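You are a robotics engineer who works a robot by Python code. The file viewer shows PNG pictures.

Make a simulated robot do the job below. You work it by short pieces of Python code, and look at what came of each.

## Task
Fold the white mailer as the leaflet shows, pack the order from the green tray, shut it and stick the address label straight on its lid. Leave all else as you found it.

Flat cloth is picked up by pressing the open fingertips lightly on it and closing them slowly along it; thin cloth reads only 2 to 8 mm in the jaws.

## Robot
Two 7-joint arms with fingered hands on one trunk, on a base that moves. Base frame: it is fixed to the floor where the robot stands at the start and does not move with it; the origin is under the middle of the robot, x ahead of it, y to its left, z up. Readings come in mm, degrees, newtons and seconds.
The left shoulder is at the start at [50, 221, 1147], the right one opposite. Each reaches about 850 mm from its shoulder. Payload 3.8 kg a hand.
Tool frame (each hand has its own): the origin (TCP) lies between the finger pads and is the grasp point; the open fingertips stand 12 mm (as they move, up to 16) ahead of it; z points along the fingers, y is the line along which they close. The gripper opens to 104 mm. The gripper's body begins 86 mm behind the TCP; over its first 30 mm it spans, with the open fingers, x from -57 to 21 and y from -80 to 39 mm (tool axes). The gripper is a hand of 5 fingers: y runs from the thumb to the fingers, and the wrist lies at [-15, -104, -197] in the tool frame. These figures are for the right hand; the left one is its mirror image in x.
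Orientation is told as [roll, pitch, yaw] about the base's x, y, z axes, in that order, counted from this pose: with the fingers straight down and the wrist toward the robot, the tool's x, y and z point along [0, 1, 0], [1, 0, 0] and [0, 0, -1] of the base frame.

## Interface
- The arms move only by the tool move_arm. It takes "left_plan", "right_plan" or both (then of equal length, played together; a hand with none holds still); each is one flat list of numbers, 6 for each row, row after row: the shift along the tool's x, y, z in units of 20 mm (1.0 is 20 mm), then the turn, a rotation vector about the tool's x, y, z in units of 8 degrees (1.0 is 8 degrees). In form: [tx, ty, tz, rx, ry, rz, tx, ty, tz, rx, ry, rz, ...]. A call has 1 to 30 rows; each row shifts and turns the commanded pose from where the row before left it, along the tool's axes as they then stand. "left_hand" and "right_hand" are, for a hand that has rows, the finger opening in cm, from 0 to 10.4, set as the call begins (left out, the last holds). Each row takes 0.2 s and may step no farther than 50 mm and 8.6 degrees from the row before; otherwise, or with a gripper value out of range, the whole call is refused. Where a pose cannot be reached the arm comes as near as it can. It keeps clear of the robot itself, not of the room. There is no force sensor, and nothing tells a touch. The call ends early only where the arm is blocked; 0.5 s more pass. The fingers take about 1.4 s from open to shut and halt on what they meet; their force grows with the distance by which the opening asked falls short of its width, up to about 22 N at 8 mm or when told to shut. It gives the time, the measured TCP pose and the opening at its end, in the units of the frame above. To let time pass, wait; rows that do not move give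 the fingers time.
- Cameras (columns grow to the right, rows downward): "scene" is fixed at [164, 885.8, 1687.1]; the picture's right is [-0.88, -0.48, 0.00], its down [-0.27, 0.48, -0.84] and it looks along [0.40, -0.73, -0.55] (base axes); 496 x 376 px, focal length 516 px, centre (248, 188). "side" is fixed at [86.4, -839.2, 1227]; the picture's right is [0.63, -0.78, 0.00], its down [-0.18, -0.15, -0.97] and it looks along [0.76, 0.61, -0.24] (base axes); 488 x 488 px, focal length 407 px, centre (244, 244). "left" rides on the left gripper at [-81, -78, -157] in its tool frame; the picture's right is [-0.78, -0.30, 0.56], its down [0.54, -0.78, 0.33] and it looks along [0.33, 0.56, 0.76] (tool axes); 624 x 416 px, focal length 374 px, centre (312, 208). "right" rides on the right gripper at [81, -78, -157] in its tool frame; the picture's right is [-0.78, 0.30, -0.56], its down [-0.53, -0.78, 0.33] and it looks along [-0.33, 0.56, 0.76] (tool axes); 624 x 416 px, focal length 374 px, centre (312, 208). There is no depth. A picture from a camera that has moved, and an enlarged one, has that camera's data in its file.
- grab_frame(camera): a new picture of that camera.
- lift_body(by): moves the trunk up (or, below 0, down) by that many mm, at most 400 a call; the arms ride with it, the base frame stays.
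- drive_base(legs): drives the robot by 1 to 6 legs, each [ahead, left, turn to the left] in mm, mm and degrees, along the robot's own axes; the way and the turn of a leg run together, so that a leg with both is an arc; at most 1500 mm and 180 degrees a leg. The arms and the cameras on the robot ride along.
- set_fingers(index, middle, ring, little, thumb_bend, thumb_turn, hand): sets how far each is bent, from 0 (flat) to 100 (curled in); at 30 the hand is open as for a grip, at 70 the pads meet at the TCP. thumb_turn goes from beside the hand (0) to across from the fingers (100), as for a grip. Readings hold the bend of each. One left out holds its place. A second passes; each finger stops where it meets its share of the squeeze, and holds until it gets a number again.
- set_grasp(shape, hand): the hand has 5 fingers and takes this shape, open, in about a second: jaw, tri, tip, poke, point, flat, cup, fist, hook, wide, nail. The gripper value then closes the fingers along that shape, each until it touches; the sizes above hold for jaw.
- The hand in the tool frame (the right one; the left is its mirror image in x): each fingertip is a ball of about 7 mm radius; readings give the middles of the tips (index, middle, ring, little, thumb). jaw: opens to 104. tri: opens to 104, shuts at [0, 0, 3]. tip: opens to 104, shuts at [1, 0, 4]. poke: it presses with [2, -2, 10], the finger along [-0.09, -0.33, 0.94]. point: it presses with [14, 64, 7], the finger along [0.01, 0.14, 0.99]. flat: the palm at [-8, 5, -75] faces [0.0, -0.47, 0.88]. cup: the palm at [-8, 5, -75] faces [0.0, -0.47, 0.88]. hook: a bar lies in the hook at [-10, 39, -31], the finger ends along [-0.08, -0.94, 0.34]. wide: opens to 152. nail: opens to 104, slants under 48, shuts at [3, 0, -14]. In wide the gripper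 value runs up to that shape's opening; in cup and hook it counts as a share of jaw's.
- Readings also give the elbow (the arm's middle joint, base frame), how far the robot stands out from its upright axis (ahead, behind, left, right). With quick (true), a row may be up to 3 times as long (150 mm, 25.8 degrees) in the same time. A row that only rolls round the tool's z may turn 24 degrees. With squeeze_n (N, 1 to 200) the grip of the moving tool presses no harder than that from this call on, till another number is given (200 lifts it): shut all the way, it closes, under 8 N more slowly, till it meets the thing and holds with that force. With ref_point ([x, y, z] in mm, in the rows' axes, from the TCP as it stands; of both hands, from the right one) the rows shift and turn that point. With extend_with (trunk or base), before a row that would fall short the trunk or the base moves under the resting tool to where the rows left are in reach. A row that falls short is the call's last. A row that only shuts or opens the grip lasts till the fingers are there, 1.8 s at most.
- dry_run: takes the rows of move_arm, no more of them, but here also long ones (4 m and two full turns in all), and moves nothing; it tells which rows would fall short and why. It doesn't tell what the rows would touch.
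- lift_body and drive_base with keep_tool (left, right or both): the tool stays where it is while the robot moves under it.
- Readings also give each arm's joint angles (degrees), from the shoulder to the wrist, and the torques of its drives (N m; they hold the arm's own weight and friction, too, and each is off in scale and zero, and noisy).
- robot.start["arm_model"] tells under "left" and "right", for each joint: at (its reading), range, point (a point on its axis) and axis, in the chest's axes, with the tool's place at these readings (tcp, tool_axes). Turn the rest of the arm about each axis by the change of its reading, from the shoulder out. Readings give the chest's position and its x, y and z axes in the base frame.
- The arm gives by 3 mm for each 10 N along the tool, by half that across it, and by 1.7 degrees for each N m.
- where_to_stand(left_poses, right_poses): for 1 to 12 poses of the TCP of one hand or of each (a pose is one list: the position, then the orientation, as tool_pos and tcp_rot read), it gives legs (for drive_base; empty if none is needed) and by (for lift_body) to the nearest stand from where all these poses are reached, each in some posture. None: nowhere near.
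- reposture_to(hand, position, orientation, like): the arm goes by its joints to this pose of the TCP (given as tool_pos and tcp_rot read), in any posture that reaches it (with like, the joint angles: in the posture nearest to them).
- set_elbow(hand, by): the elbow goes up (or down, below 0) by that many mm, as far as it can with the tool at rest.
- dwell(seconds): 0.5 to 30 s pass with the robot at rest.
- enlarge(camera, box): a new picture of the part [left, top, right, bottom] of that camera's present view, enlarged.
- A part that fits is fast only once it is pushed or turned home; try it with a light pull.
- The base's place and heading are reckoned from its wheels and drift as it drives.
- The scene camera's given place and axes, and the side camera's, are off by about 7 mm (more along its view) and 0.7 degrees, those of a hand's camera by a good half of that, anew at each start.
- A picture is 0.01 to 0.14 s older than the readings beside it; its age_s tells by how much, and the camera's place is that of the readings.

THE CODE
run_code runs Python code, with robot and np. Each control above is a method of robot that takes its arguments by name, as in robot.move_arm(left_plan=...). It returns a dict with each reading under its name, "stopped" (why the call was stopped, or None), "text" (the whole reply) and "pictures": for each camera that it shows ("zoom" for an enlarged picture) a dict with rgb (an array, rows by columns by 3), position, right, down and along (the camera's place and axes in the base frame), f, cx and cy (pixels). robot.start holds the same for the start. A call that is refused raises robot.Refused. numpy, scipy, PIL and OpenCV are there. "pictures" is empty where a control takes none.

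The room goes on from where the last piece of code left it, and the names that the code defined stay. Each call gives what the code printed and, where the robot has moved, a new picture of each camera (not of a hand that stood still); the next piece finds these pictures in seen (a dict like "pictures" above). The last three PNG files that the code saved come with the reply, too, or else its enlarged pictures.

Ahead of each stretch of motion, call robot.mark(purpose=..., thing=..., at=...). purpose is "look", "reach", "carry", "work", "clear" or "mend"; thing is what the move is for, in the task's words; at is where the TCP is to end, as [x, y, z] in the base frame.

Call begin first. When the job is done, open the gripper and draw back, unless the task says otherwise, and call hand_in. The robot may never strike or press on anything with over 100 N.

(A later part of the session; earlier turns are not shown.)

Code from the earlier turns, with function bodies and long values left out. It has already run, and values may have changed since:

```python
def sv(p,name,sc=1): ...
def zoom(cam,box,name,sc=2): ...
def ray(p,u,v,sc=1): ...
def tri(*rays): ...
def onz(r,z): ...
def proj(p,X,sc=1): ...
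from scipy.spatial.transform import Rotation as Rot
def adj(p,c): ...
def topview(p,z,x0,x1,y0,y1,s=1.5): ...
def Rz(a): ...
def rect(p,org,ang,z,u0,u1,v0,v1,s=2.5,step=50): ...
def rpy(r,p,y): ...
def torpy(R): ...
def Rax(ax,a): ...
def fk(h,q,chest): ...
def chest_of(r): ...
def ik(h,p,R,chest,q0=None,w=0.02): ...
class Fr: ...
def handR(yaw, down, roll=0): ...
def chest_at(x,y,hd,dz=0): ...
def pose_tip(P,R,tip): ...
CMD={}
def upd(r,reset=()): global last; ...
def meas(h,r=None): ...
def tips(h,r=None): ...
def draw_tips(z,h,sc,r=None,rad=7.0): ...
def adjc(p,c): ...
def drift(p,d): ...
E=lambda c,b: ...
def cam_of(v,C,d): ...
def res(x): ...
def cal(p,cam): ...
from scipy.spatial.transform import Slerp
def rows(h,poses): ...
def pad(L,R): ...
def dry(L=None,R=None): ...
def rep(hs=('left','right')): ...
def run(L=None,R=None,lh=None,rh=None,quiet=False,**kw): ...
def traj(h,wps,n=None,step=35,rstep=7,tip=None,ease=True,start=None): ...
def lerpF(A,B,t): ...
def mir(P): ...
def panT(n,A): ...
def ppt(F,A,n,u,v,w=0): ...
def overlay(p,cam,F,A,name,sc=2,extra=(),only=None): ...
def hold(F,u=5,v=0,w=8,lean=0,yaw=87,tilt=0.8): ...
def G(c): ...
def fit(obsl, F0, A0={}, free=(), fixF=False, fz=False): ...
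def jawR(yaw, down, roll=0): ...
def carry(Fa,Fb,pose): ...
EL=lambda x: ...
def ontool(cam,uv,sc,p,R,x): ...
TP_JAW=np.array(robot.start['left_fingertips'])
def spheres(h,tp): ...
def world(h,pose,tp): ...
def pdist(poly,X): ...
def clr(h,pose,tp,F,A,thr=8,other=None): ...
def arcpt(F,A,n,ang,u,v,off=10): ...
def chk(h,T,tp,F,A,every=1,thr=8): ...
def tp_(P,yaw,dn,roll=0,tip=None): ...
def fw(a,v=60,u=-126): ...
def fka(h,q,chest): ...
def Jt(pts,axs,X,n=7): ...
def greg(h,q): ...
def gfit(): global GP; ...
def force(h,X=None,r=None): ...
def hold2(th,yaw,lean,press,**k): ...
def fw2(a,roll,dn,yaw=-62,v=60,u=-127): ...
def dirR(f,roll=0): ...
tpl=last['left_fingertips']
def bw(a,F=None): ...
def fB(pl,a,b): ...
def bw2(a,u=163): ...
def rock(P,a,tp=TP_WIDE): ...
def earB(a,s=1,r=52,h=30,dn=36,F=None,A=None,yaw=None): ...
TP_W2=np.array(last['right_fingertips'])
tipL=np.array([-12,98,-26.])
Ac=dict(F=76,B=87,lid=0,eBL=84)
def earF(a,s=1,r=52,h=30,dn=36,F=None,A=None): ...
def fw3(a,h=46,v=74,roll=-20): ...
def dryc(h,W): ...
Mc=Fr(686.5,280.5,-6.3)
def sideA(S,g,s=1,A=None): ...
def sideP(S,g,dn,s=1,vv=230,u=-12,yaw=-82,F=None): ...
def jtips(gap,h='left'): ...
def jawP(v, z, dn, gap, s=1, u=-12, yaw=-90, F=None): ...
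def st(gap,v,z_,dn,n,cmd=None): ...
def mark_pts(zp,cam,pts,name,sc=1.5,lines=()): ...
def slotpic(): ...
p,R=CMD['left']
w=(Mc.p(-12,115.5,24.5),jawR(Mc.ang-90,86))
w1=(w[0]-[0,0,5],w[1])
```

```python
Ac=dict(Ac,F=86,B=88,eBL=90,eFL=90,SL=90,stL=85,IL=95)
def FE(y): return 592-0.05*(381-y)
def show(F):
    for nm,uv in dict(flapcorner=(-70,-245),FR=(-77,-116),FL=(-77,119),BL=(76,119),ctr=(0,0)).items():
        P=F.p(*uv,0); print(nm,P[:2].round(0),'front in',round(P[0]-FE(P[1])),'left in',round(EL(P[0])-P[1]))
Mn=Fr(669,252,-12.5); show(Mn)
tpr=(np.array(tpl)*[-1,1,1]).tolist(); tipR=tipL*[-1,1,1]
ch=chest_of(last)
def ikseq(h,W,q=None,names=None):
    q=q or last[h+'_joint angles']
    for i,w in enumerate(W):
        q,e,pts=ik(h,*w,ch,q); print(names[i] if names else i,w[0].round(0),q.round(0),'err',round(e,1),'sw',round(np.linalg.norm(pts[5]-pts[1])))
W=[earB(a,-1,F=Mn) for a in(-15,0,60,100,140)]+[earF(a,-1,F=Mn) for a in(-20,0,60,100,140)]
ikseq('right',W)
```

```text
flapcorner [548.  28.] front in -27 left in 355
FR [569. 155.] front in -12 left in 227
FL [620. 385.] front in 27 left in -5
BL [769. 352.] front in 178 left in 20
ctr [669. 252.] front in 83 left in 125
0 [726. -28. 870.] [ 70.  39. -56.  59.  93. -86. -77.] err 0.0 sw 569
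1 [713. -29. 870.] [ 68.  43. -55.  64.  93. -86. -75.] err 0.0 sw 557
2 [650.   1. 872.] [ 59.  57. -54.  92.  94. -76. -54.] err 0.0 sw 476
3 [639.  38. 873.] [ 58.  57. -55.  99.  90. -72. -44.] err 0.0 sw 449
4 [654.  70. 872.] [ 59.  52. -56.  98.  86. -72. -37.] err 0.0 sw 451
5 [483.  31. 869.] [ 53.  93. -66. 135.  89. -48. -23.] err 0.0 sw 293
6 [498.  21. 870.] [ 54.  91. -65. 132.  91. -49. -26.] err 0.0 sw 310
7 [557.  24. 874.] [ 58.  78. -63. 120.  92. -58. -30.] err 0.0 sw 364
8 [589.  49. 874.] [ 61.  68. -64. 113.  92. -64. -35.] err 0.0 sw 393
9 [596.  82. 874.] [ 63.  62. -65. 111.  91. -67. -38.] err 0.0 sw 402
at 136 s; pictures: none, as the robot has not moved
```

```python
Mn=Fr(665,240,-13); show(Mn)
def earF2(a,s=-1,r=52,h=30,dn=36,F=None,A=None):
    F=F or Mc; n='eF'+('L' if s>0 else 'R'); B=dict(A or Ac); B[n]=a
    y=np.interp(a,[-20,0,60,140],[-80,-80,-80,-88])
    return pose_tip(ppt(F,B,n,-74.5-h,s*(113.5+r),-10),handR(F.ang+s*y,dn,0),tipL*[s,1,1])
TJ=jtips(104); TJ=np.array(TP_JAW)
HL=hold2(Mn.p(-5,82,0)[:2],Mn.ang-90,-4,10,tp=TJ)
print(torpy(HL[1]),Mn.inv(HL[0]+TJ@HL[1].T).round(0))
print(clr('left',HL,TJ,Mn,Ac,10))
ikseq('left',[HL])
oth=world('left',HL,TJ)
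for a in(-15,0,60,100,140):
    print('B',a,clr('right',earB(a,-1,F=Mn),tpr,Mn,dict(Ac,eBR=max(a,0)),8,oth), clr('left',HL,TJ,Mn,dict(Ac,eBR=max(a,0)),14)[-2:])
for a in(-15,0,60,100,140):
    print('F',a,clr('right',earF2(a,-1,F=Mn),tpr,Mn,dict(Ac,eBR=90,eFR=max(a,0)),8,oth))
ikseq('right',[earB(a,-1,F=Mn) for a in(-15,140)]+[earF2(a,-1,F=Mn) for a in(-15,0,60,100,140)])
A2=dict(Ac,eBR=90,eFR=90)
def sideR(S,g,dn,yaw,u=-58,vv=238,w=-10,roll=0,F=None):
    F=F or Mc
    return pose_tip(ppt(F,sideA(S,g,-1,A2),'IR',u,-vv,w),handR(F.ang+yaw,dn,roll),tipR)
SR_=[(-6,0,-6,62),(0,4,-6,62),(8,12,-5,62),(18,20,-2,63),(30,24,2,65),(43,26,6,68),(56,27,10,72),(69,28,14,76),(81,29,18,80),(90,34,23,82),(91,52,29,84)]
for x in SR_:
    print(x,clr('right',sideR(*x,F=Mn),tpr,Mn,sideA(max(x[0],0),x[1],-1,A2),10,oth))
ikseq('right',[sideR(*x,F=Mn) for x in SR_])
```

```text
flapcorner [542.  17.] front in -32 left in 367
FR [564. 144.] front in -16 left in 238
FL [617. 373.] front in 25 left in 6
BL [766. 339.] front in 176 left in 33
ctr [665. 240.] front in 80 left in 137
[   4.    -1.1 -103. ] [[-11. -35.  -3.]
 [  6. -36.  -2.]
 [ 22. -37.   3.]
 [ 36. -34.  23.]
 [ -5.  82.  -3.]]
['base:index -1', 'base:index_tip -7', 'base:middle 0', 'base:middle_tip -8', 'base:ring 6', 'base:ring_tip -4', 'base:thumb 0', 'base:thumb_tip -8', 'TABLE:thumb_tip -8']
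0 [665. 264. 853.] [ 51.  28. -49.  94.  77. -76. -50.] err 0.0 sw 468
B -15 [] ['base:thumb_tip -8', 'TABLE:thumb_tip -8']
B 0 ['eBR:index -0', 'eBR:index_tip 0'] ['base:thumb_tip -8', 'TABLE:thumb_tip -8']
B 60 ['eBR:index 6', 'eBR:index_tip 2'] ['base:thumb_tip -8', 'TABLE:thumb_tip -8']
B 100 ['eBR:index 7', 'eBR:index_tip 2'] ['base:thumb_tip -8', 'TABLE:thumb_tip -8']
B 140 ['eBR:index 6', 'eBR:index_tip 2', 'lfR:little -0', 'lfR:palm -0'] ['base:thumb_tip -8', 'TABLE:thumb_tip -8']
F -15 []
F 0 ['eFR:index -0', 'eFR:index_tip 0']
F 60 ['eFR:index 7', 'eFR:index_tip 2']
F 100 ['eFR:index 7', 'eFR:index_tip 2']
F 140 ['eFR:index 5', 'eFR:index_tip 1']
0 [720. -40. 870.] [ 69.  41. -55.  60.  93. -86. -78.] err 0.0 sw 567
1 [648.  58. 872.] [ 58.  54. -55.  99.  86. -72. -38.] err 0.0 sw 448
2 [503.   8. 869.] [ 51.  88. -60. 126. 100. -56. -46.] err 0.0 sw 338
3 [515.   1. 870.] [ 51.  86. -60. 123. 101. -57. -47.] err 0.0 sw 351
4 [568.   7. 874.] [ 56.  75. -59. 113.  98. -64. -45.] err 0.0 sw 393
5 [595.  35. 874.] [ 59.  67. -60. 108.  95. -68. -45.] err 0.0 sw 412
6 [598.  70. 874.] [ 61.  62. -62. 109.  93. -69. -44.] err 0.0 sw 410
(-6, 0, -6, 62) ['IR:index 10']
(0, 4, -6, 62) ['IR:index -1', 'IR:index_tip 2']
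(8, 12, -5, 62) ['IR:index 2', 'IR:index_tip 3']
(18, 20, -2, 63) ['IR:index 5', 'IR:index_tip 2']
(30, 24, 2, 65) ['IR:index 6', 'IR:index_tip 2']
(43, 26, 6, 68) ['IR:index 8', 'IR:index_tip 2']
(56, 27, 10, 72) ['IR:index 9', 'IR:index_tip 2']
(69, 28, 14, 76) ['IR:index 10', 'IR:index_tip 2']
(81, 29, 18, 80) ['IR:index_tip 1']
(90, 34, 23, 82) ['IR:index_tip 1']
(91, 52, 29, 84) ['IR:index 10', 'IR:index_tip 0']
0 [521. -35. 754.] [-14.  27.  22.  94. 104. -74. -91.] err 0.0 sw 466
1 [520. -38. 770.] [-15.  27.  23.  97. 104. -74. -89.] err 0.0 sw 457
2 [519. -38. 795.] [-16.  29.  25. 102. 104. -74. -84.] err 0.0 sw 438
3 [520. -34. 826.] [-17.  32.  26. 108. 102. -74. -77.] err 0.0 sw 414
4 [522. -26. 857.] [-17.  36.  26. 113. 100. -74. -69.] err 0.0 sw 391
5 [528. -12. 884.] [-14.  41.  25. 117.  98. -76. -62.] err 0.0 sw 374
6 [536.   5. 906.] [ -8.  46.  20. 119.  97. -77. -56.] err 0.0 sw 366
7 [546.  26. 922.] [  0.  50.  12. 120.  96. -79. -51.] err 0.0 sw 363
8 [557.  46. 932.] [ 11.  51.   2. 119.  93. -82. -47.] err 0.0 sw 365
9 [564.  65. 938.] [ 21.  51.  -6. 120.  89. -86. -42.] err 0.0 sw 364
10 [569.  76. 940.] [ 29.  48. -14. 119.  84. -91. -38.] err 0.0 sw 367
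at 136 s; pictures: none, as the robot has not moved
```

```python
def earB2(a,s=-1,r=52,h=30,dn=36,F=None,A=None):
    return earB(a,s,r,h,dn,F,A,yaw=np.interp(a,[0,60,130],[-94,-82,-68]))
print(clr('right',earB2(140,-1,F=Mn),tpr,Mn,dict(Ac,eBR=140),8,oth))
p,R=CMD['right']
Wwait=pose_tip(Mn.p(90,-222,52),handR(Mn.ang+94,36,0),tipR)
print(Wwait[0],Mc.inv(Wwait[0]))
W1=[(p+[0,0,30],R),(p+Mc.R@np.array([-4,-60,52]),R),(p+Mc.R@np.array([-8,-200,60]),R),(np.array([690,-45,912.]),Rot.from_matrix(Slerp([0,1],Rot.from_matrix([R,Wwait[1]]))(0.6).as_matrix()).as_matrix())]
T=traj('right',W1,step=38)
chk('right',T,TP_W2,Mc,Ac,thr=10)
print(len(T),Mc.inv(T[-1][0]),clr('right',T[-1],tpr,Mc,Ac,15))
dry(R=T+traj('right',[Wwait,earB2(-15,-1,F=Mn)],start=T[-1]))
```

```text
['eBR:index 7', 'eBR:index_tip 2']
[698.9 -97.9 892.8] [  53.8 -374.7   39.8]
10 [  39.2 -323.2   59. ] []
15 rows: every row is in reach
right fingertips at the last pose, as now bent (base frame): [[724.0, 27.0, 864.0], [740.0, 25.0, 862.0], [757.0, 23.0, 866.0], [773.0, 21.0, 886.0], [707.0, -106.0, 884.0]]
at 136 s; pictures: scene, side
```

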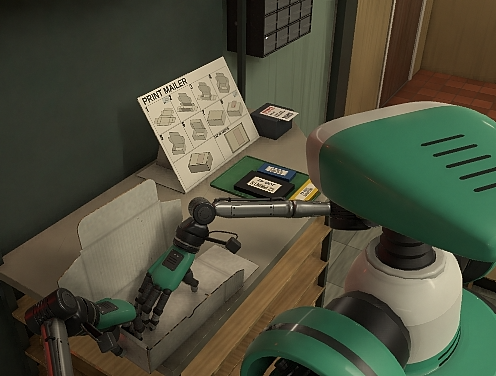

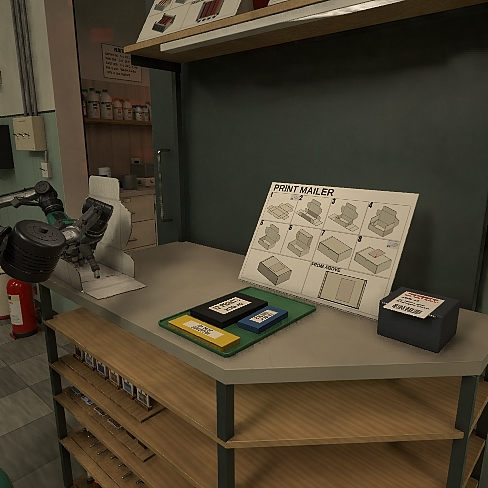

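```python
robot.mark(purpose='reach',thing='right ears of the white mailer',at=[float(a) for a in Wwait[0]])
p,R=CMD['left']
TL=traj('left',[(p+Mc.R@np.array([0,-1,0.]),R)],n=2,ease=False)
run(L=TL,R=T,lh=0.3)
r=robot.set_fingers(index=0,middle=100,ring=100,little=100,thumb_bend=58,thumb_turn=100,hand='right'); upd(r)
print(r['t'],r['right_bend'],r['left_finger_gap'],force('left'))
pR=G('right'); overlay(pR,'right',Mc,Ac,'a.png',1.6)
```

```text
t 139.4 chest [198.4, 316.1, 1172.3]
left pos [687.3 394.5 879.9] rpy [ -0.2  -3.9 -96.3] err [ 0.2 -1.1  0.4] [ 0.1  0.2 -0. ] gap 7.4 
   q [45.9, 44.9, -37.6, 96.3, 91.1, -79.7, -55.8] tq [13.62, 2.59, 5.83, 3.87, 0.49, 0.17, -0.1] elb [449.8, 698.2, 1012.0] 
   tips [[-6.4, 10.6, 4.1], [11.3, 9.4, 3.7], [27.2, 7.2, -0.1], [43.3, 7.1, -11.6], [-0.2, -9.5, 2.2]]
right pos [688.6 -44.2 913.1] rpy [-1.7  4.4 82. ] err [-1.4  0.8  1.1] [ 0.1 -0.2  0. ] gap 122.3 
   q [65.8, 50.0, -49.3, 73.2, 97.9, -88.7, -74.5] tq [11.39, 5.33, 12.51, 2.7, 0.63, 0.26, -0.05] elb [358.1, -140.2, 1081.8] 
   tips [[5.4, 66.8, -3.0], [-11.2, 67.3, -0.7], [-26.8, 68.4, -4.7], [-43.1, 66.1, -24.7], [0.3, -67.7, -3.1]]
140.7 [1.0, 58.0, 58.0, 54.0, 44.0, 100.0] 7.2 [ 0.2 -0.1  0.3]
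at 141 s; pictures: scene, right, left, side, a.png
```

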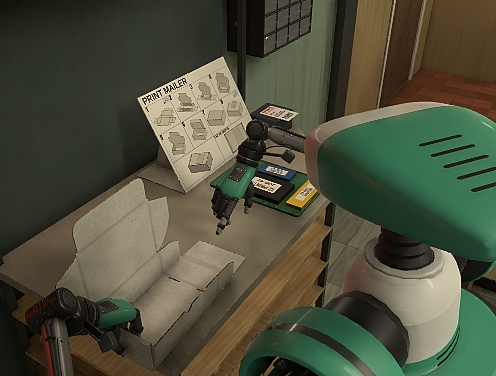

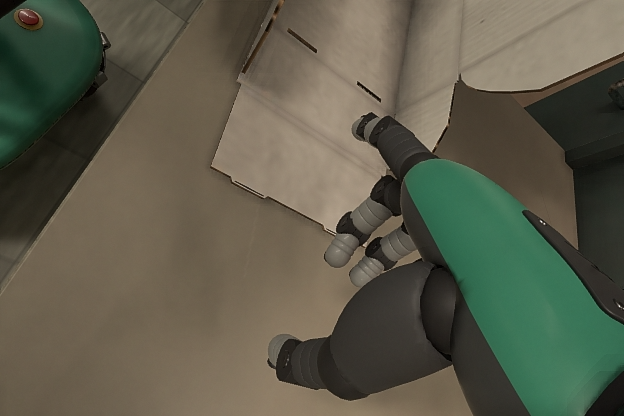

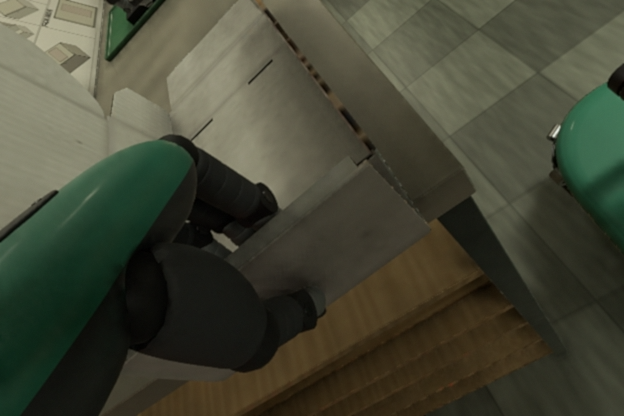

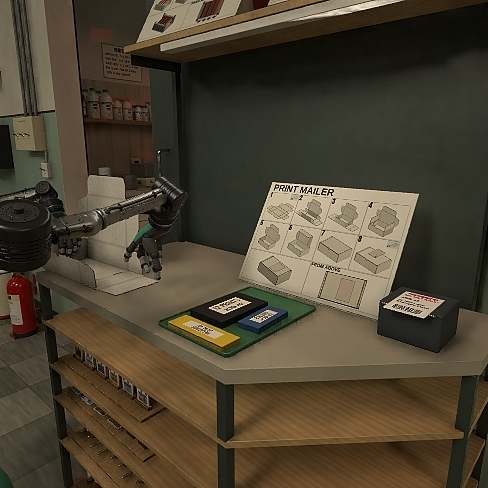

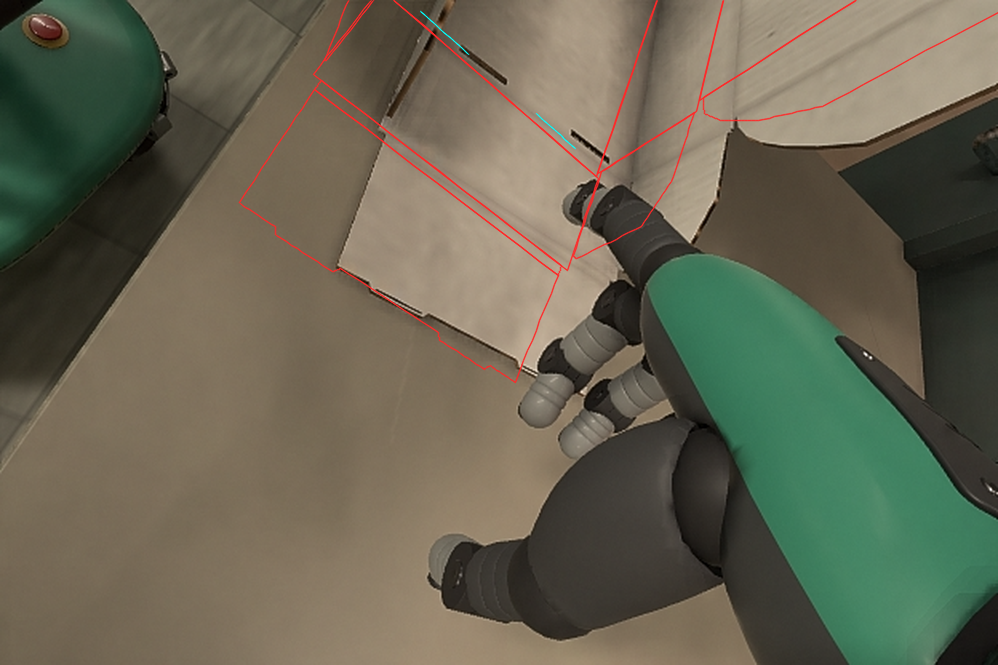

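```python
obs=[(pR,'right',1.6,'IR',(-69,-259.5),(338,265)),(pR,'right',1.6,'base',(-24,-111.5),(506,83)),(pR,'right',1.6,'base',(24,-111.5),(572,133)),(pR,'right',1.6,'base',(54,-111.5),(608,160)),(pR,'right',1.6,'IR',(-25,-259.5),(428,314)),(pR,'right',1.6,'IR',(24,-259.5),(517,359))]
F1,_=fit(obs,Mc,Ac)
pR=G('right'); overlay(pR,'right',F1,Ac,'a.png',1.6)
pL=G('left'); overlay(pL,'left',F1,Ac,'b.png',1.6)
print(F1.inv(tips('left')))
```

```text
F [698.7 285.7 853. ] 0.3 {'F': 86.0, 'B': 88.0, 'lid': 0.0, 'eBL': 90.0, 'eFL': 90.0, 'SL': 90.0, 'stL': 85.0, 'IL': 95.0} res [-2.  0. -0. -0. -0. -0.  1.  1.  1. -1.  1.  0.]
[[-18.3  98.9  23.4]
 [ -0.5  98.1  23.6]
 [ 15.6  98.7  27.2]
 [ 31.7  97.7  38.6]
 [ -9.  118.1  23.5]]
at 141 s; pictures: a.png, b.png
```

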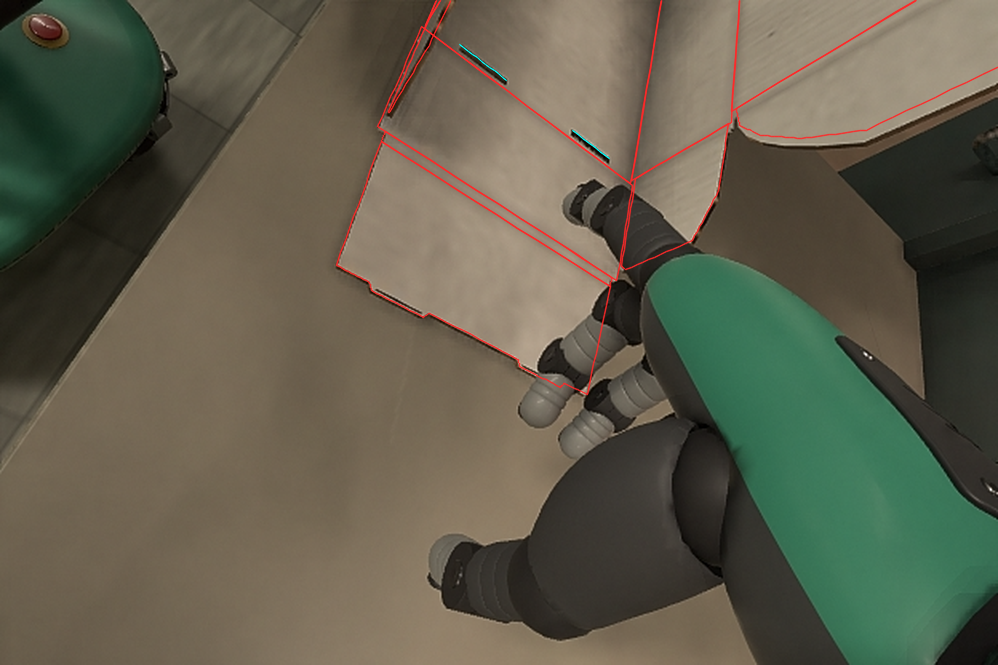

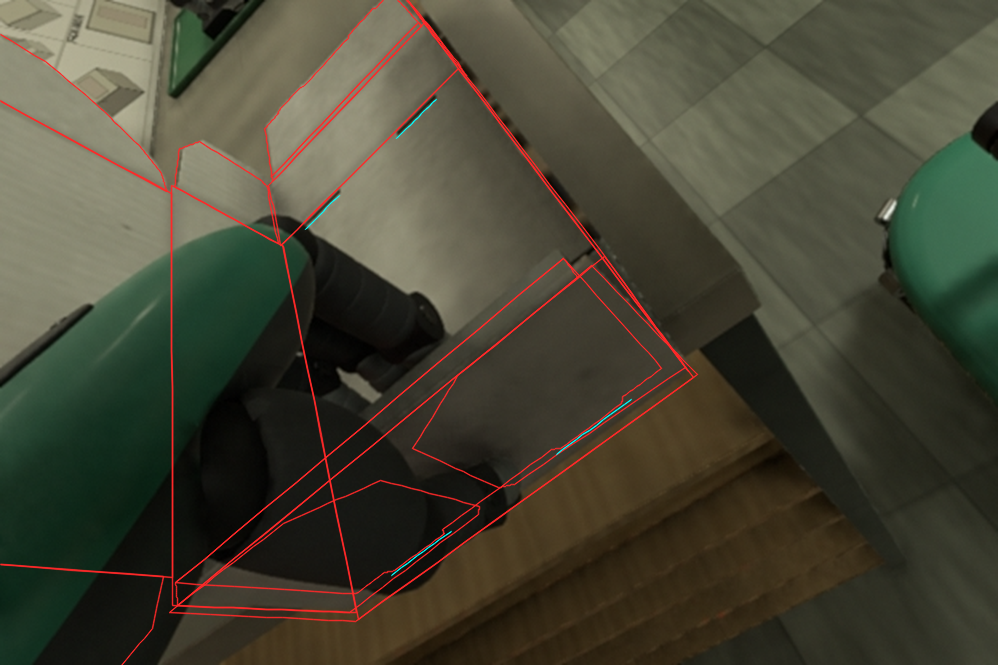

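```python
F1=Fr(698.7,282.5,0.3)
TL=[carry(F1,lerpF(F1,Mn,t),CMD['left']) for t in(0.08,0.22,0.4,0.6,0.78,0.92,1.0)]
TR=traj('right',[Wwait],n=7)
robot.mark(purpose='carry',thing='white mailer',at=[float(a) for a in TL[-1][0]])
run(L=TL,R=TR)
print(last['right_bend'])
pR=G('right'); overlay(pR,'right',Mn,Ac,'a.png',1.6)
pL=G('left'); overlay(pL,'left',Mn,Ac,'b.png',1.6)
```

```text
t 142.6 chest [198.5, 316.0, 1172.3]
left pos [680.5 353.5 880.9] rpy [  -0.5   -4.  -109.3] err [0.7 0.7 1.4] [0.2 0.5 0.3] gap 7.2 
   q [51.7, 36.4, -42.2, 89.8, 91.5, -86.4, -63.7] tq [14.65, 0.21, 5.73, 4.0, 0.62, 0.04, -0.17] elb [480.5, 657.4, 1010.3] 
   tips [[-6.4, 10.6, 4.1], [11.3, 9.4, 3.7], [27.4, 6.2, -0.4], [43.3, 7.1, -11.6], [0.6, -9.5, 2.5]]
right pos [698.6 -99.2 891.7] rpy [-0.3  7.9 81.2] err [-0.3 -1.3 -1.1] [ 0.  -0.3  0.2] gap 110.1 
   q [69.8, 47.5, -52.7, 60.2, 95.0, -91.0, -82.3] tq [12.18, 5.14, 11.55, 3.56, 0.54, 0.18, -0.02] elb [374.1, -132.3, 1087.0] 
   tips [[12.2, 95.6, -24.7], [-9.9, -16.6, -46.2], [-22.6, -22.6, -43.2], [-32.7, -19.9, -35.9], [0.1, -24.9, 2.6]]
[0.0, 94.0, 90.0, 85.0, 58.0, 99.0]
at 143 s; pictures: scene, right, left, side, a.png, b.png
```

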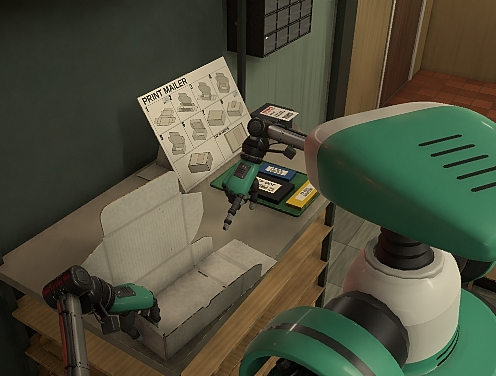

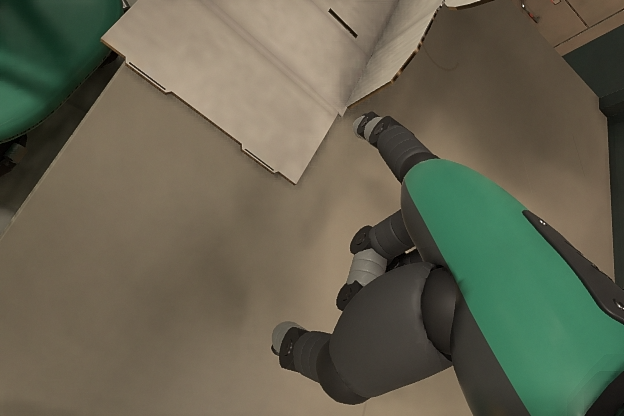

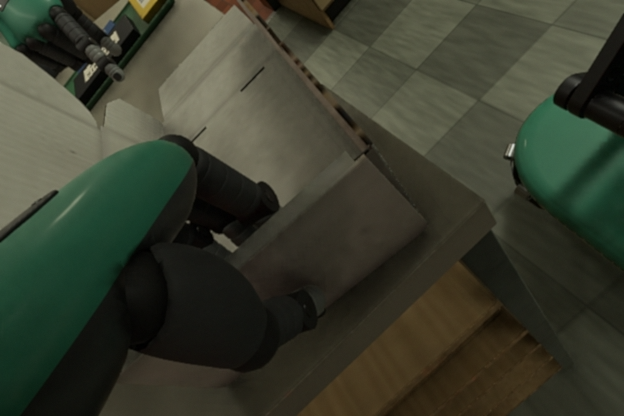

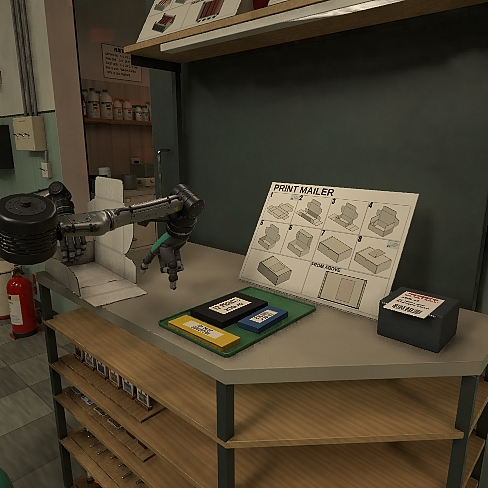

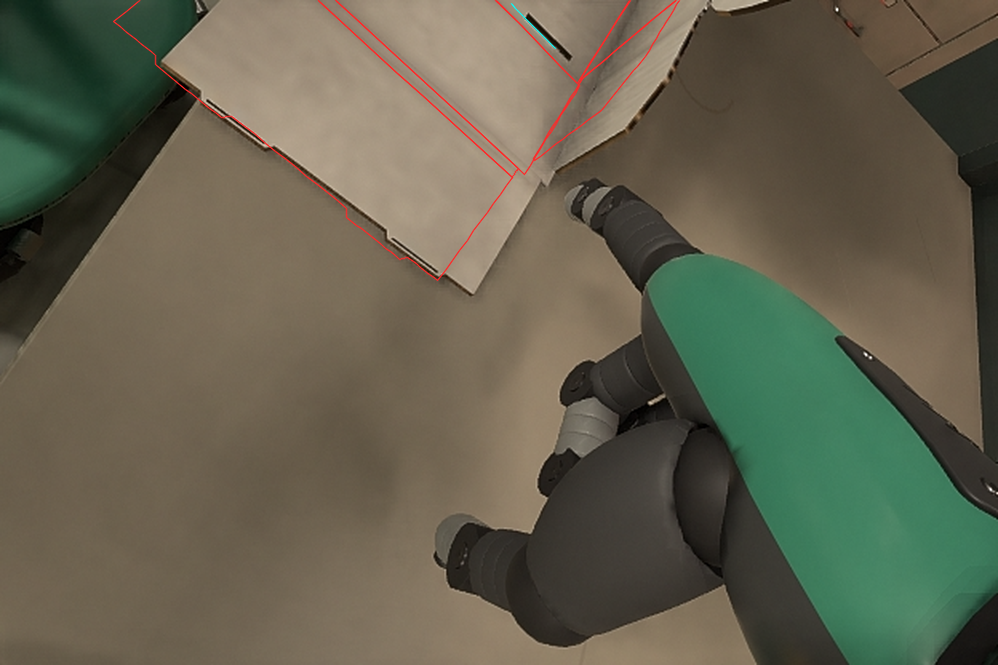

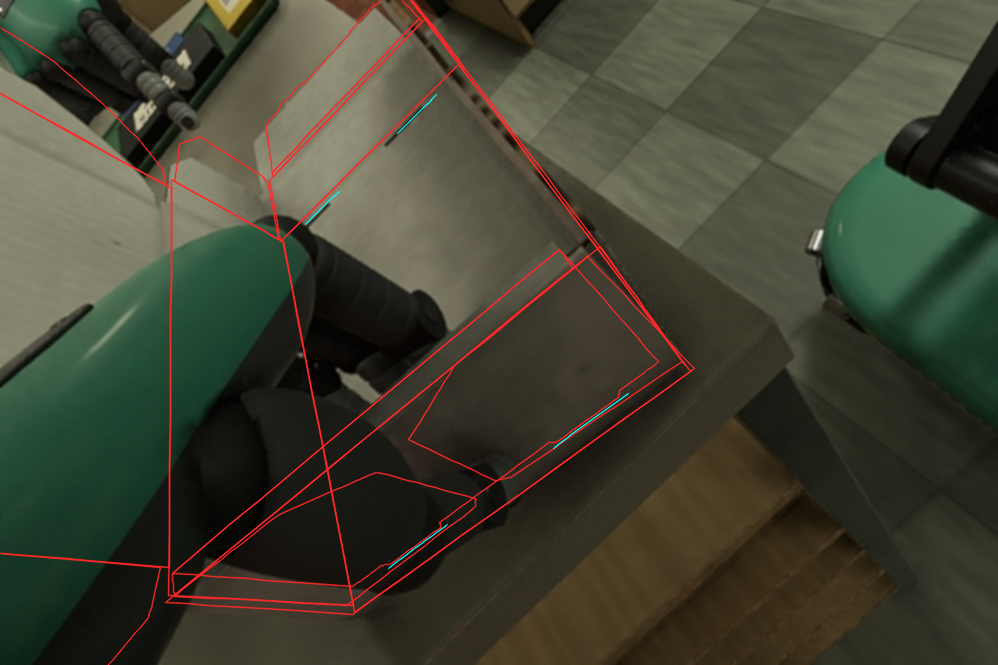

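```python
obs=[(pR,'right',1.6,'IR',(-69,-259.5),(163,62)),(pR,'right',1.6,'IR',(68,-259.5),(473,291)),(pR,'right',1.6,'base',(24,-111.5),(526,15)),(pR,'right',1.6,'base',(54,-111.5),(570,58)),(pR,'right',1.6,'IR',(-25,-259.5),(272,146)),(pR,'right',1.6,'IR',(24,-259.5),(386,229))]
F2,_=fit(obs,Mn,Ac); show(F2)
pR=G('right'); overlay(pR,'right',F2,Ac,'a.png',1.6)
pL=G('left'); overlay(pL,'left',F2,Ac,'b.png',1.6)
print(F2.inv(tips('left')))
```

```text
F [668.5 241.8 853. ] -10.1 {'F': 86.0, 'B': 88.0, 'lid': 0.0, 'eBL': 90.0, 'eFL': 90.0, 'SL': 90.0, 'stL': 85.0, 'IL': 95.0} res [-4. -3.  3.  3.  0.  0. -0. -0.  3. -0.  1. -0.]
flapcorner [557.  13.] front in -17 left in 370
FR [572. 141.] front in -8 left in 241
FL [614. 372.] front in 22 left in 7
BL [764. 346.] front in 174 left in 26
ctr [669. 242.] front in 84 left in 135
[[-15.8 102.4  24.6]
 [  1.8 100.7  24.8]
 [ 18.3 101.6  28.5]
 [ 34.1  98.9  39.6]
 [ -5.7 121.1  24.7]]
at 143 s; pictures: a.png, b.png
```

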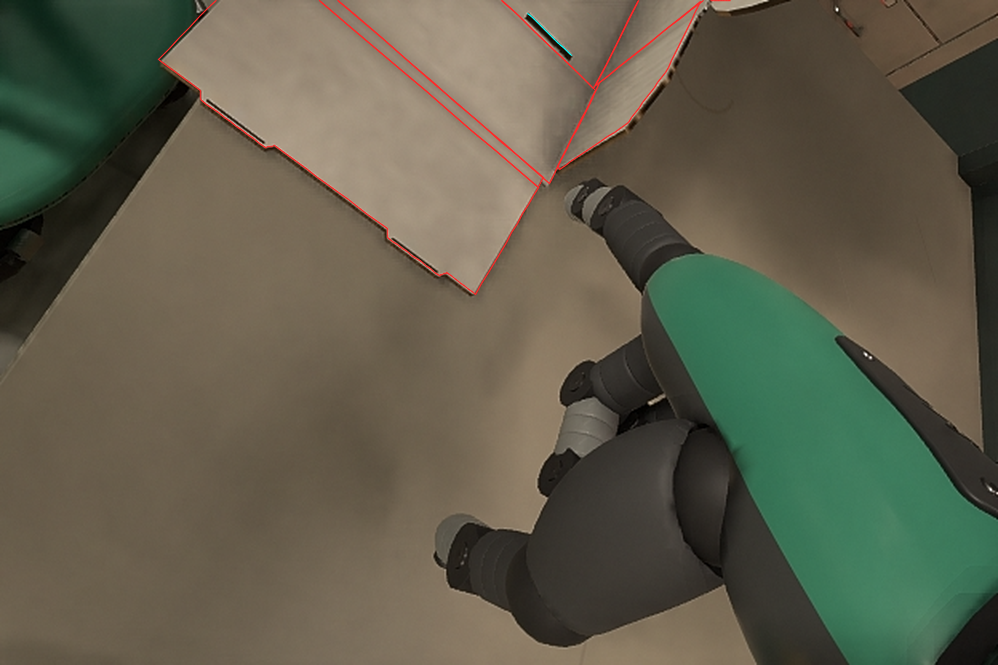

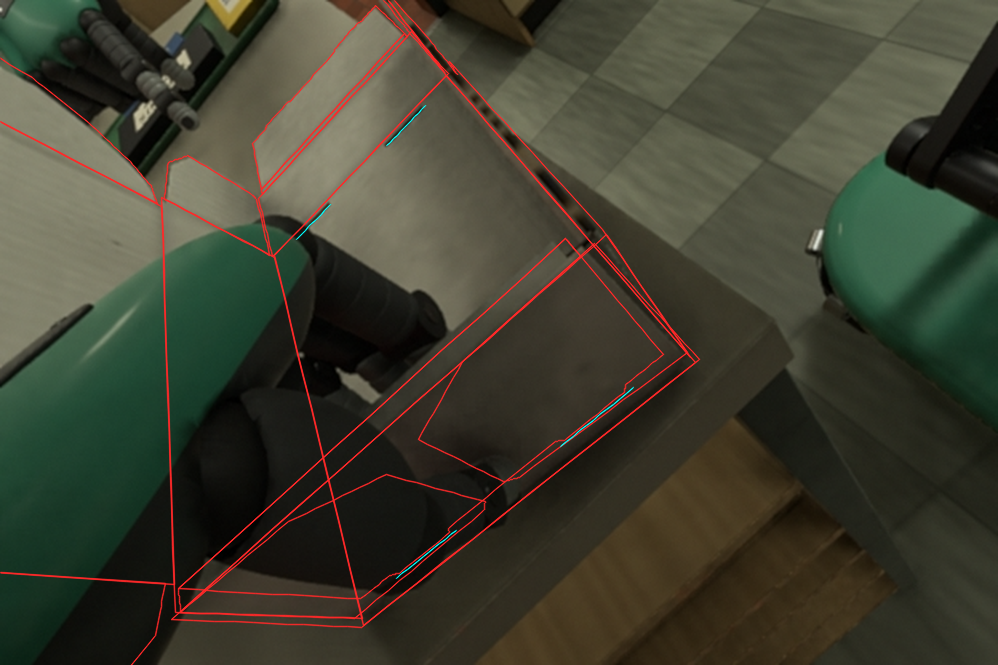

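```python
F2=Fr(670,241,-10.7); F3=Fr(659.5,241,-11.8); show(F3)
TL=[carry(F2,lerpF(F2,F3,t),CMD['left']) for t in(0.3,0.75,1.0)]
run(L=TL,quiet=True)
HL=hold2(F3.p(-3,80,0)[:2],F3.ang-90,-4,10,tp=TJ)
p,R=CMD['left']
robot.mark(purpose='reach',thing='base of the white mailer, to hold it down',at=[float(a) for a in HL[0]])
Rm=Slerp([0,1],Rot.from_matrix([R,HL[1]]))
W=[(p+[0,0,35],R),(F3.p(-8,108,92),Rm(0.3).as_matrix()),(F3.p(-5,70,104),Rm(0.7).as_matrix()),(F3.p(-4,27,85),HL[1]),(HL[0]+[0,0,22],HL[1]),HL]
T=[(p,R)]+traj('left',W,step=26)
print(len(T))
for i,w in enumerate(T): 
    g=min(104,8+i*15+8); c=clr('left',w,jtips(g),F3,Ac,6)
    print(i,g,F3.inv(w[0]).round(0),c)
```

```text
flapcorner [541.  15.] front in -33 left in 368
FR [560. 143.] front in -20 left in 240
FL [608. 373.] front in 17 left in 7
BL [758. 342.] front in 168 left in 30
ctr [660. 241.] front in 74 left in 136
12
0 16 [-11. 112.  26.] ['eFL:thumb 3', 'eFL:thumb_tip 3', 'SL:thumb 1', 'SL:thumb_tip 0', 'stL:thumb 4', 'IL:index_tip 2', 'IL:middle_tip 5']
1 31 [-11. 112.  38.] []
2 46 [-11. 112.  62.] []
3 61 [ -9. 109.  88.] []
4 76 [ -7.  95. 100.] []
5 91 [ -5.  69. 104.] []
6 104 [-4. 42. 97.] []
7 104 [-4. 27. 84.] []
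8 104 [-4. 23. 63.] []
9 104 [-4. 21. 37.] []
10 104 [-4. 21. 12.] ['base:index_tip 2', 'base:middle_tip 3', 'base:thumb_tip 1', 'TABLE:thumb_tip 4']
11 104 [-4. 21. -0.] ['base:index -1', 'base:index_tip -7', 'base:middle -0', 'base:middle_tip -8', 'base:ring 5', 'base:ring_tip -4', 'base:thumb -0', 'base:thumb_tip -7', 'TABLE:thumb_tip -8']
at 144 s; pictures: scene, left, side
```

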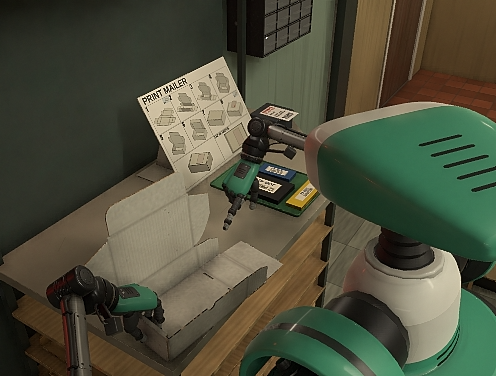

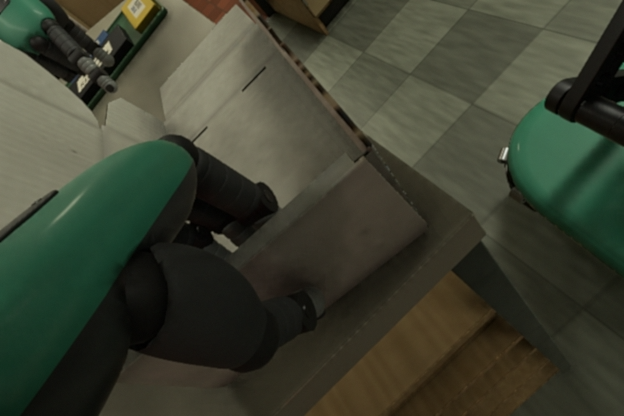

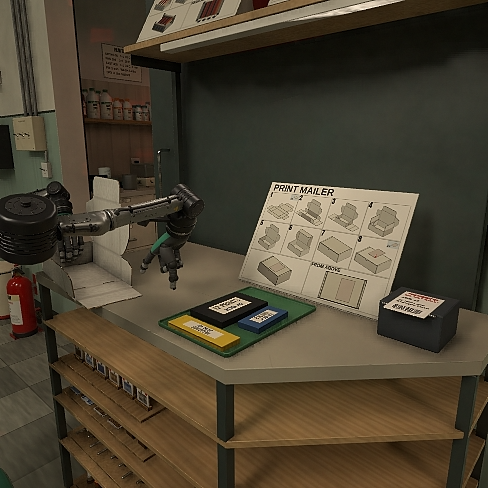

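```python
T[0]=(p+[0,0,2],R)
TR=traj('right',[pose_tip(F3.p(98,-200,40),handR(F3.ang+94,36,0),tipR),earB2(-17,-1,F=F3)],n=len(T))
chk('right',TR,tpr,F3,Ac,thr=10)
run(L=T,R=TR,lh=10.4)
print(force('left'),last['right_bend'])
pR=G('right'); overlay(pR,'right',F3,Ac,'a.png',1.6)
pL=G('left'); overlay(pL,'left',F3,Ac,'b.png',1.6)
```

```text
t 146.7 chest [195.2, 317.1, 1172.2]
left pos [660.4 261.8 861. ] rpy [   4.3   -1.6 -101.8] err [ 0.1 -0.6  8.2] [-0.6 -0.2  0. ] gap 99.4 
   q [51.2, 29.4, -49.9, 96.1, 76.9, -74.4, -47.6] tq [8.15, -0.01, 1.25, 1.36, -0.71, -0.5, -0.22] elb [481.8, 623.5, 993.1] 
   tips [[-5.6, 57.6, 2.8], [11.6, 58.0, 3.3], [28.0, 58.3, 0.3], [43.3, 56.9, -19.5], [0.6, -61.0, 0.7]]
right pos [721.  -36.9 870.1] rpy [-0.1  8.  82.2] err [-1.1  0.7  0.1] [-0.  -0.1  0. ] gap 110.0 
   q [68.8, 40.6, -53.9, 60.1, 92.0, -87.3, -78.4] tq [12.53, 4.38, 10.97, 2.78, 0.63, 0.01, -0.05] elb [395.9, -110.8, 1071.6] 
   tips [[12.2, 95.6, -24.7], [-9.9, -7.8, -56.6], [-24.8, -8.6, -62.9], [-36.3, -9.2, -67.5], [0.1, -24.9, 2.6]]
[  0.8  -1.4 -13.4] [0.0, 100.0, 100.0, 100.0, 58.0, 99.0]
at 147 s; pictures: scene, right, left, side, a.png, b.png
```

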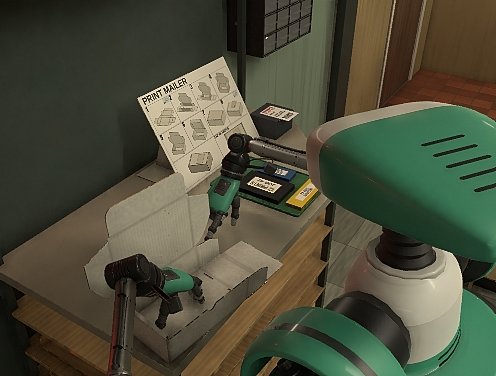

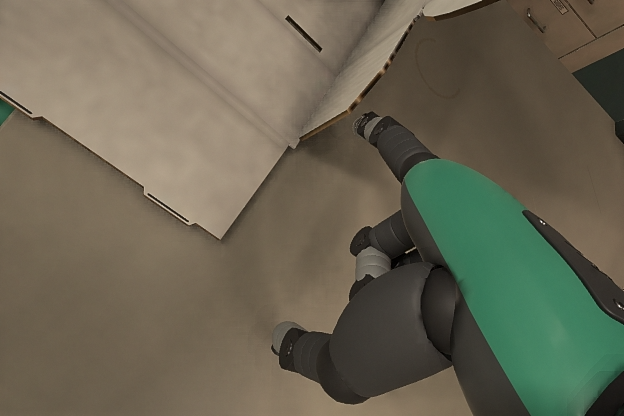

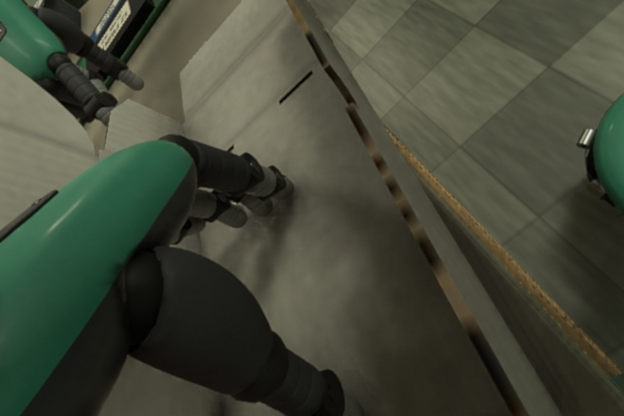

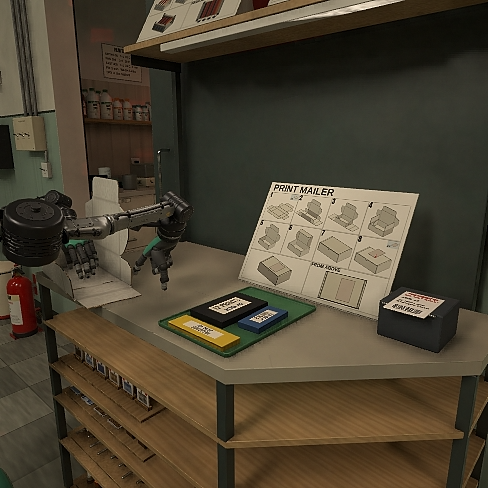

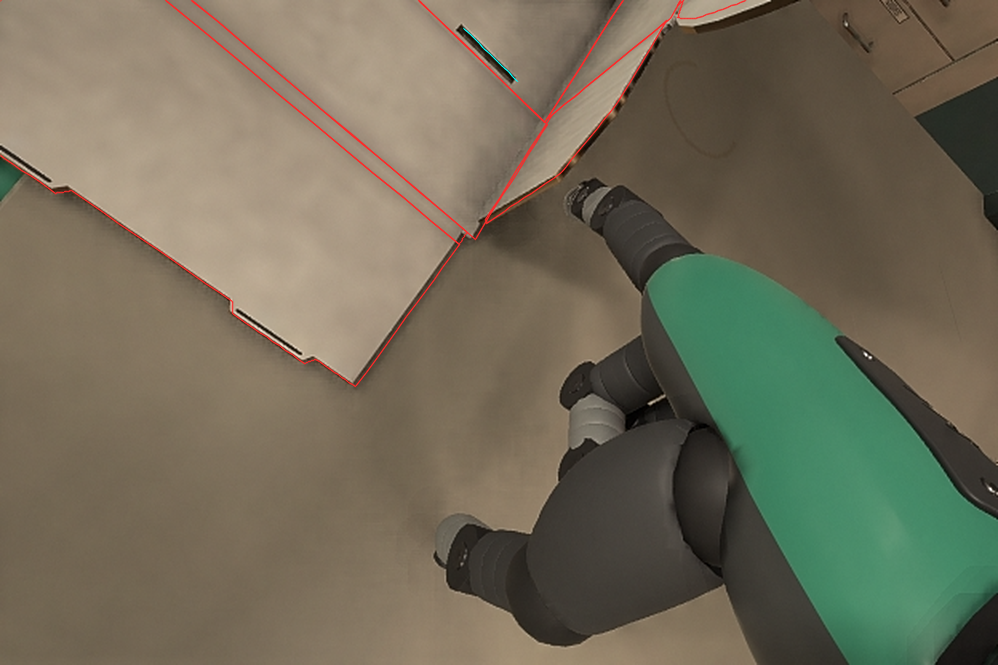

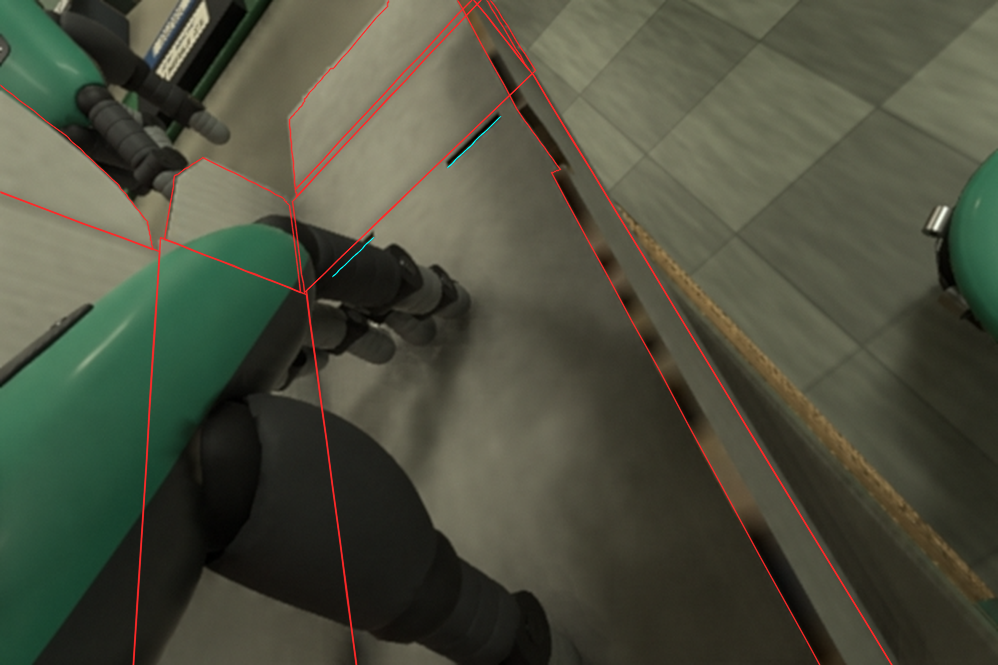

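```python
Mc=F3
tpr=last['right_fingertips']
angs=[0,20,40,60,80,100,115,130,139]
W=[earB2(a,-1) for a in angs]
Tb=traj('right',W,step=15,tip=tipR)
def tpR(u,v,z_,yaw,dn,roll=0): return pose_tip(Mc.p(u,v,z_),handR(Mc.ang+yaw,dn,roll),tipR)
W2=[earB2(118,-1),earB2(92,-1),tpR(5,-160,33,78,36),tpR(-45,-200,36,80,36),tpR(-92,-205,34,80,36),earF2(-17,-1)]
Tt=traj('right',W2,step=24,tip=tipR,start=Tb[-1])
print(len(Tb),len(Tt))
chk('right',Tt,tpr,Mc,dict(Ac,eBR=90),thr=8)
dry(R=Tb+Tt)
```

```text
11 12
0 ['eBR:index -6']
1 ['eBR:index -5', 'eBR:index_tip -8']
23 rows: every row is in reach
right fingertips at the last pose, as now bent (base frame): [[526.0, 103.0, 880.0], [510.0, 4.0, 926.0], [524.0, -2.0, 933.0], [534.0, -7.0, 937.0], [491.0, -16.0, 869.0]]
at 147 s; pictures: scene, side
```

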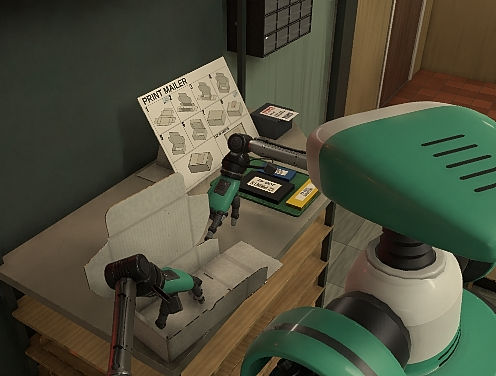

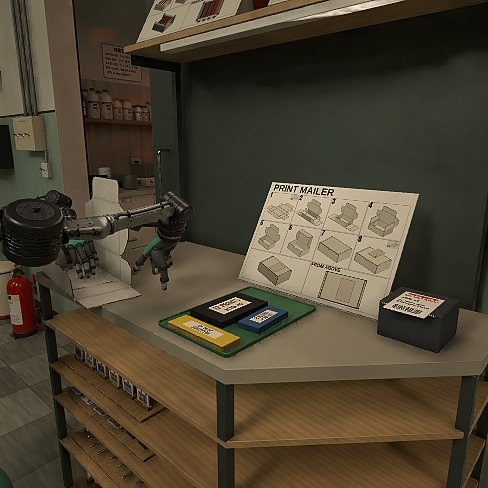

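```python
robot.mark(purpose='work',thing='right back ear of the white mailer',at=[float(a) for a in Tb[-1][0]])
p,R=CMD['left']
run(L=[(p-[0,0,2.0],R)],R=Tb+[Tb[-1]],quiet=True)
print(Mc.inv(tips('right')[0]),force('left'),force('right',tipR))
pL=G('left'); overlay(pL,'left',Mc,dict(Ac,eBR=139),'b.png',1.6)
robot.mark(purpose='reach',thing='right front ear of the white mailer',at=[float(a) for a in Tt[-1][0]])
run(R=Tt)
pR=G('right'); overlay(pR,'right',Mc,dict(Ac,eBR=90),'a.png',1.6)
z=zoom('scene',[130,200,300,330],'c.png',2)
```

```text
[ 25.1 -85.5  26.9] [  0.6  -3.1 -17.3] [ 1.   0.7 -0.3]
t 153.4 chest [195.4, 316.4, 1173.2]
right pos [500.3   7.4 867.6] rpy [-0.2  8.  68.3] err [-1.   0.5 -1.4] [-0.1 -0.2  0.1] gap 109.8 
   q [38.7, 88.5, -48.5, 125.7, 100.5, -55.8, -47.4] tq [5.22, 8.1, 12.36, 1.34, 0.54, 0.55, -0.05] elb [194.7, -199.3, 1155.1] 
   tips [[11.6, 97.1, -24.7], [-9.9, -7.8, -56.6], [-24.8, -8.6, -62.9], [-36.3, -9.2, -67.5], [0.1, -24.9, 2.6]]
at 153 s; pictures: scene, right, side, b.png, a.png, c.png
```

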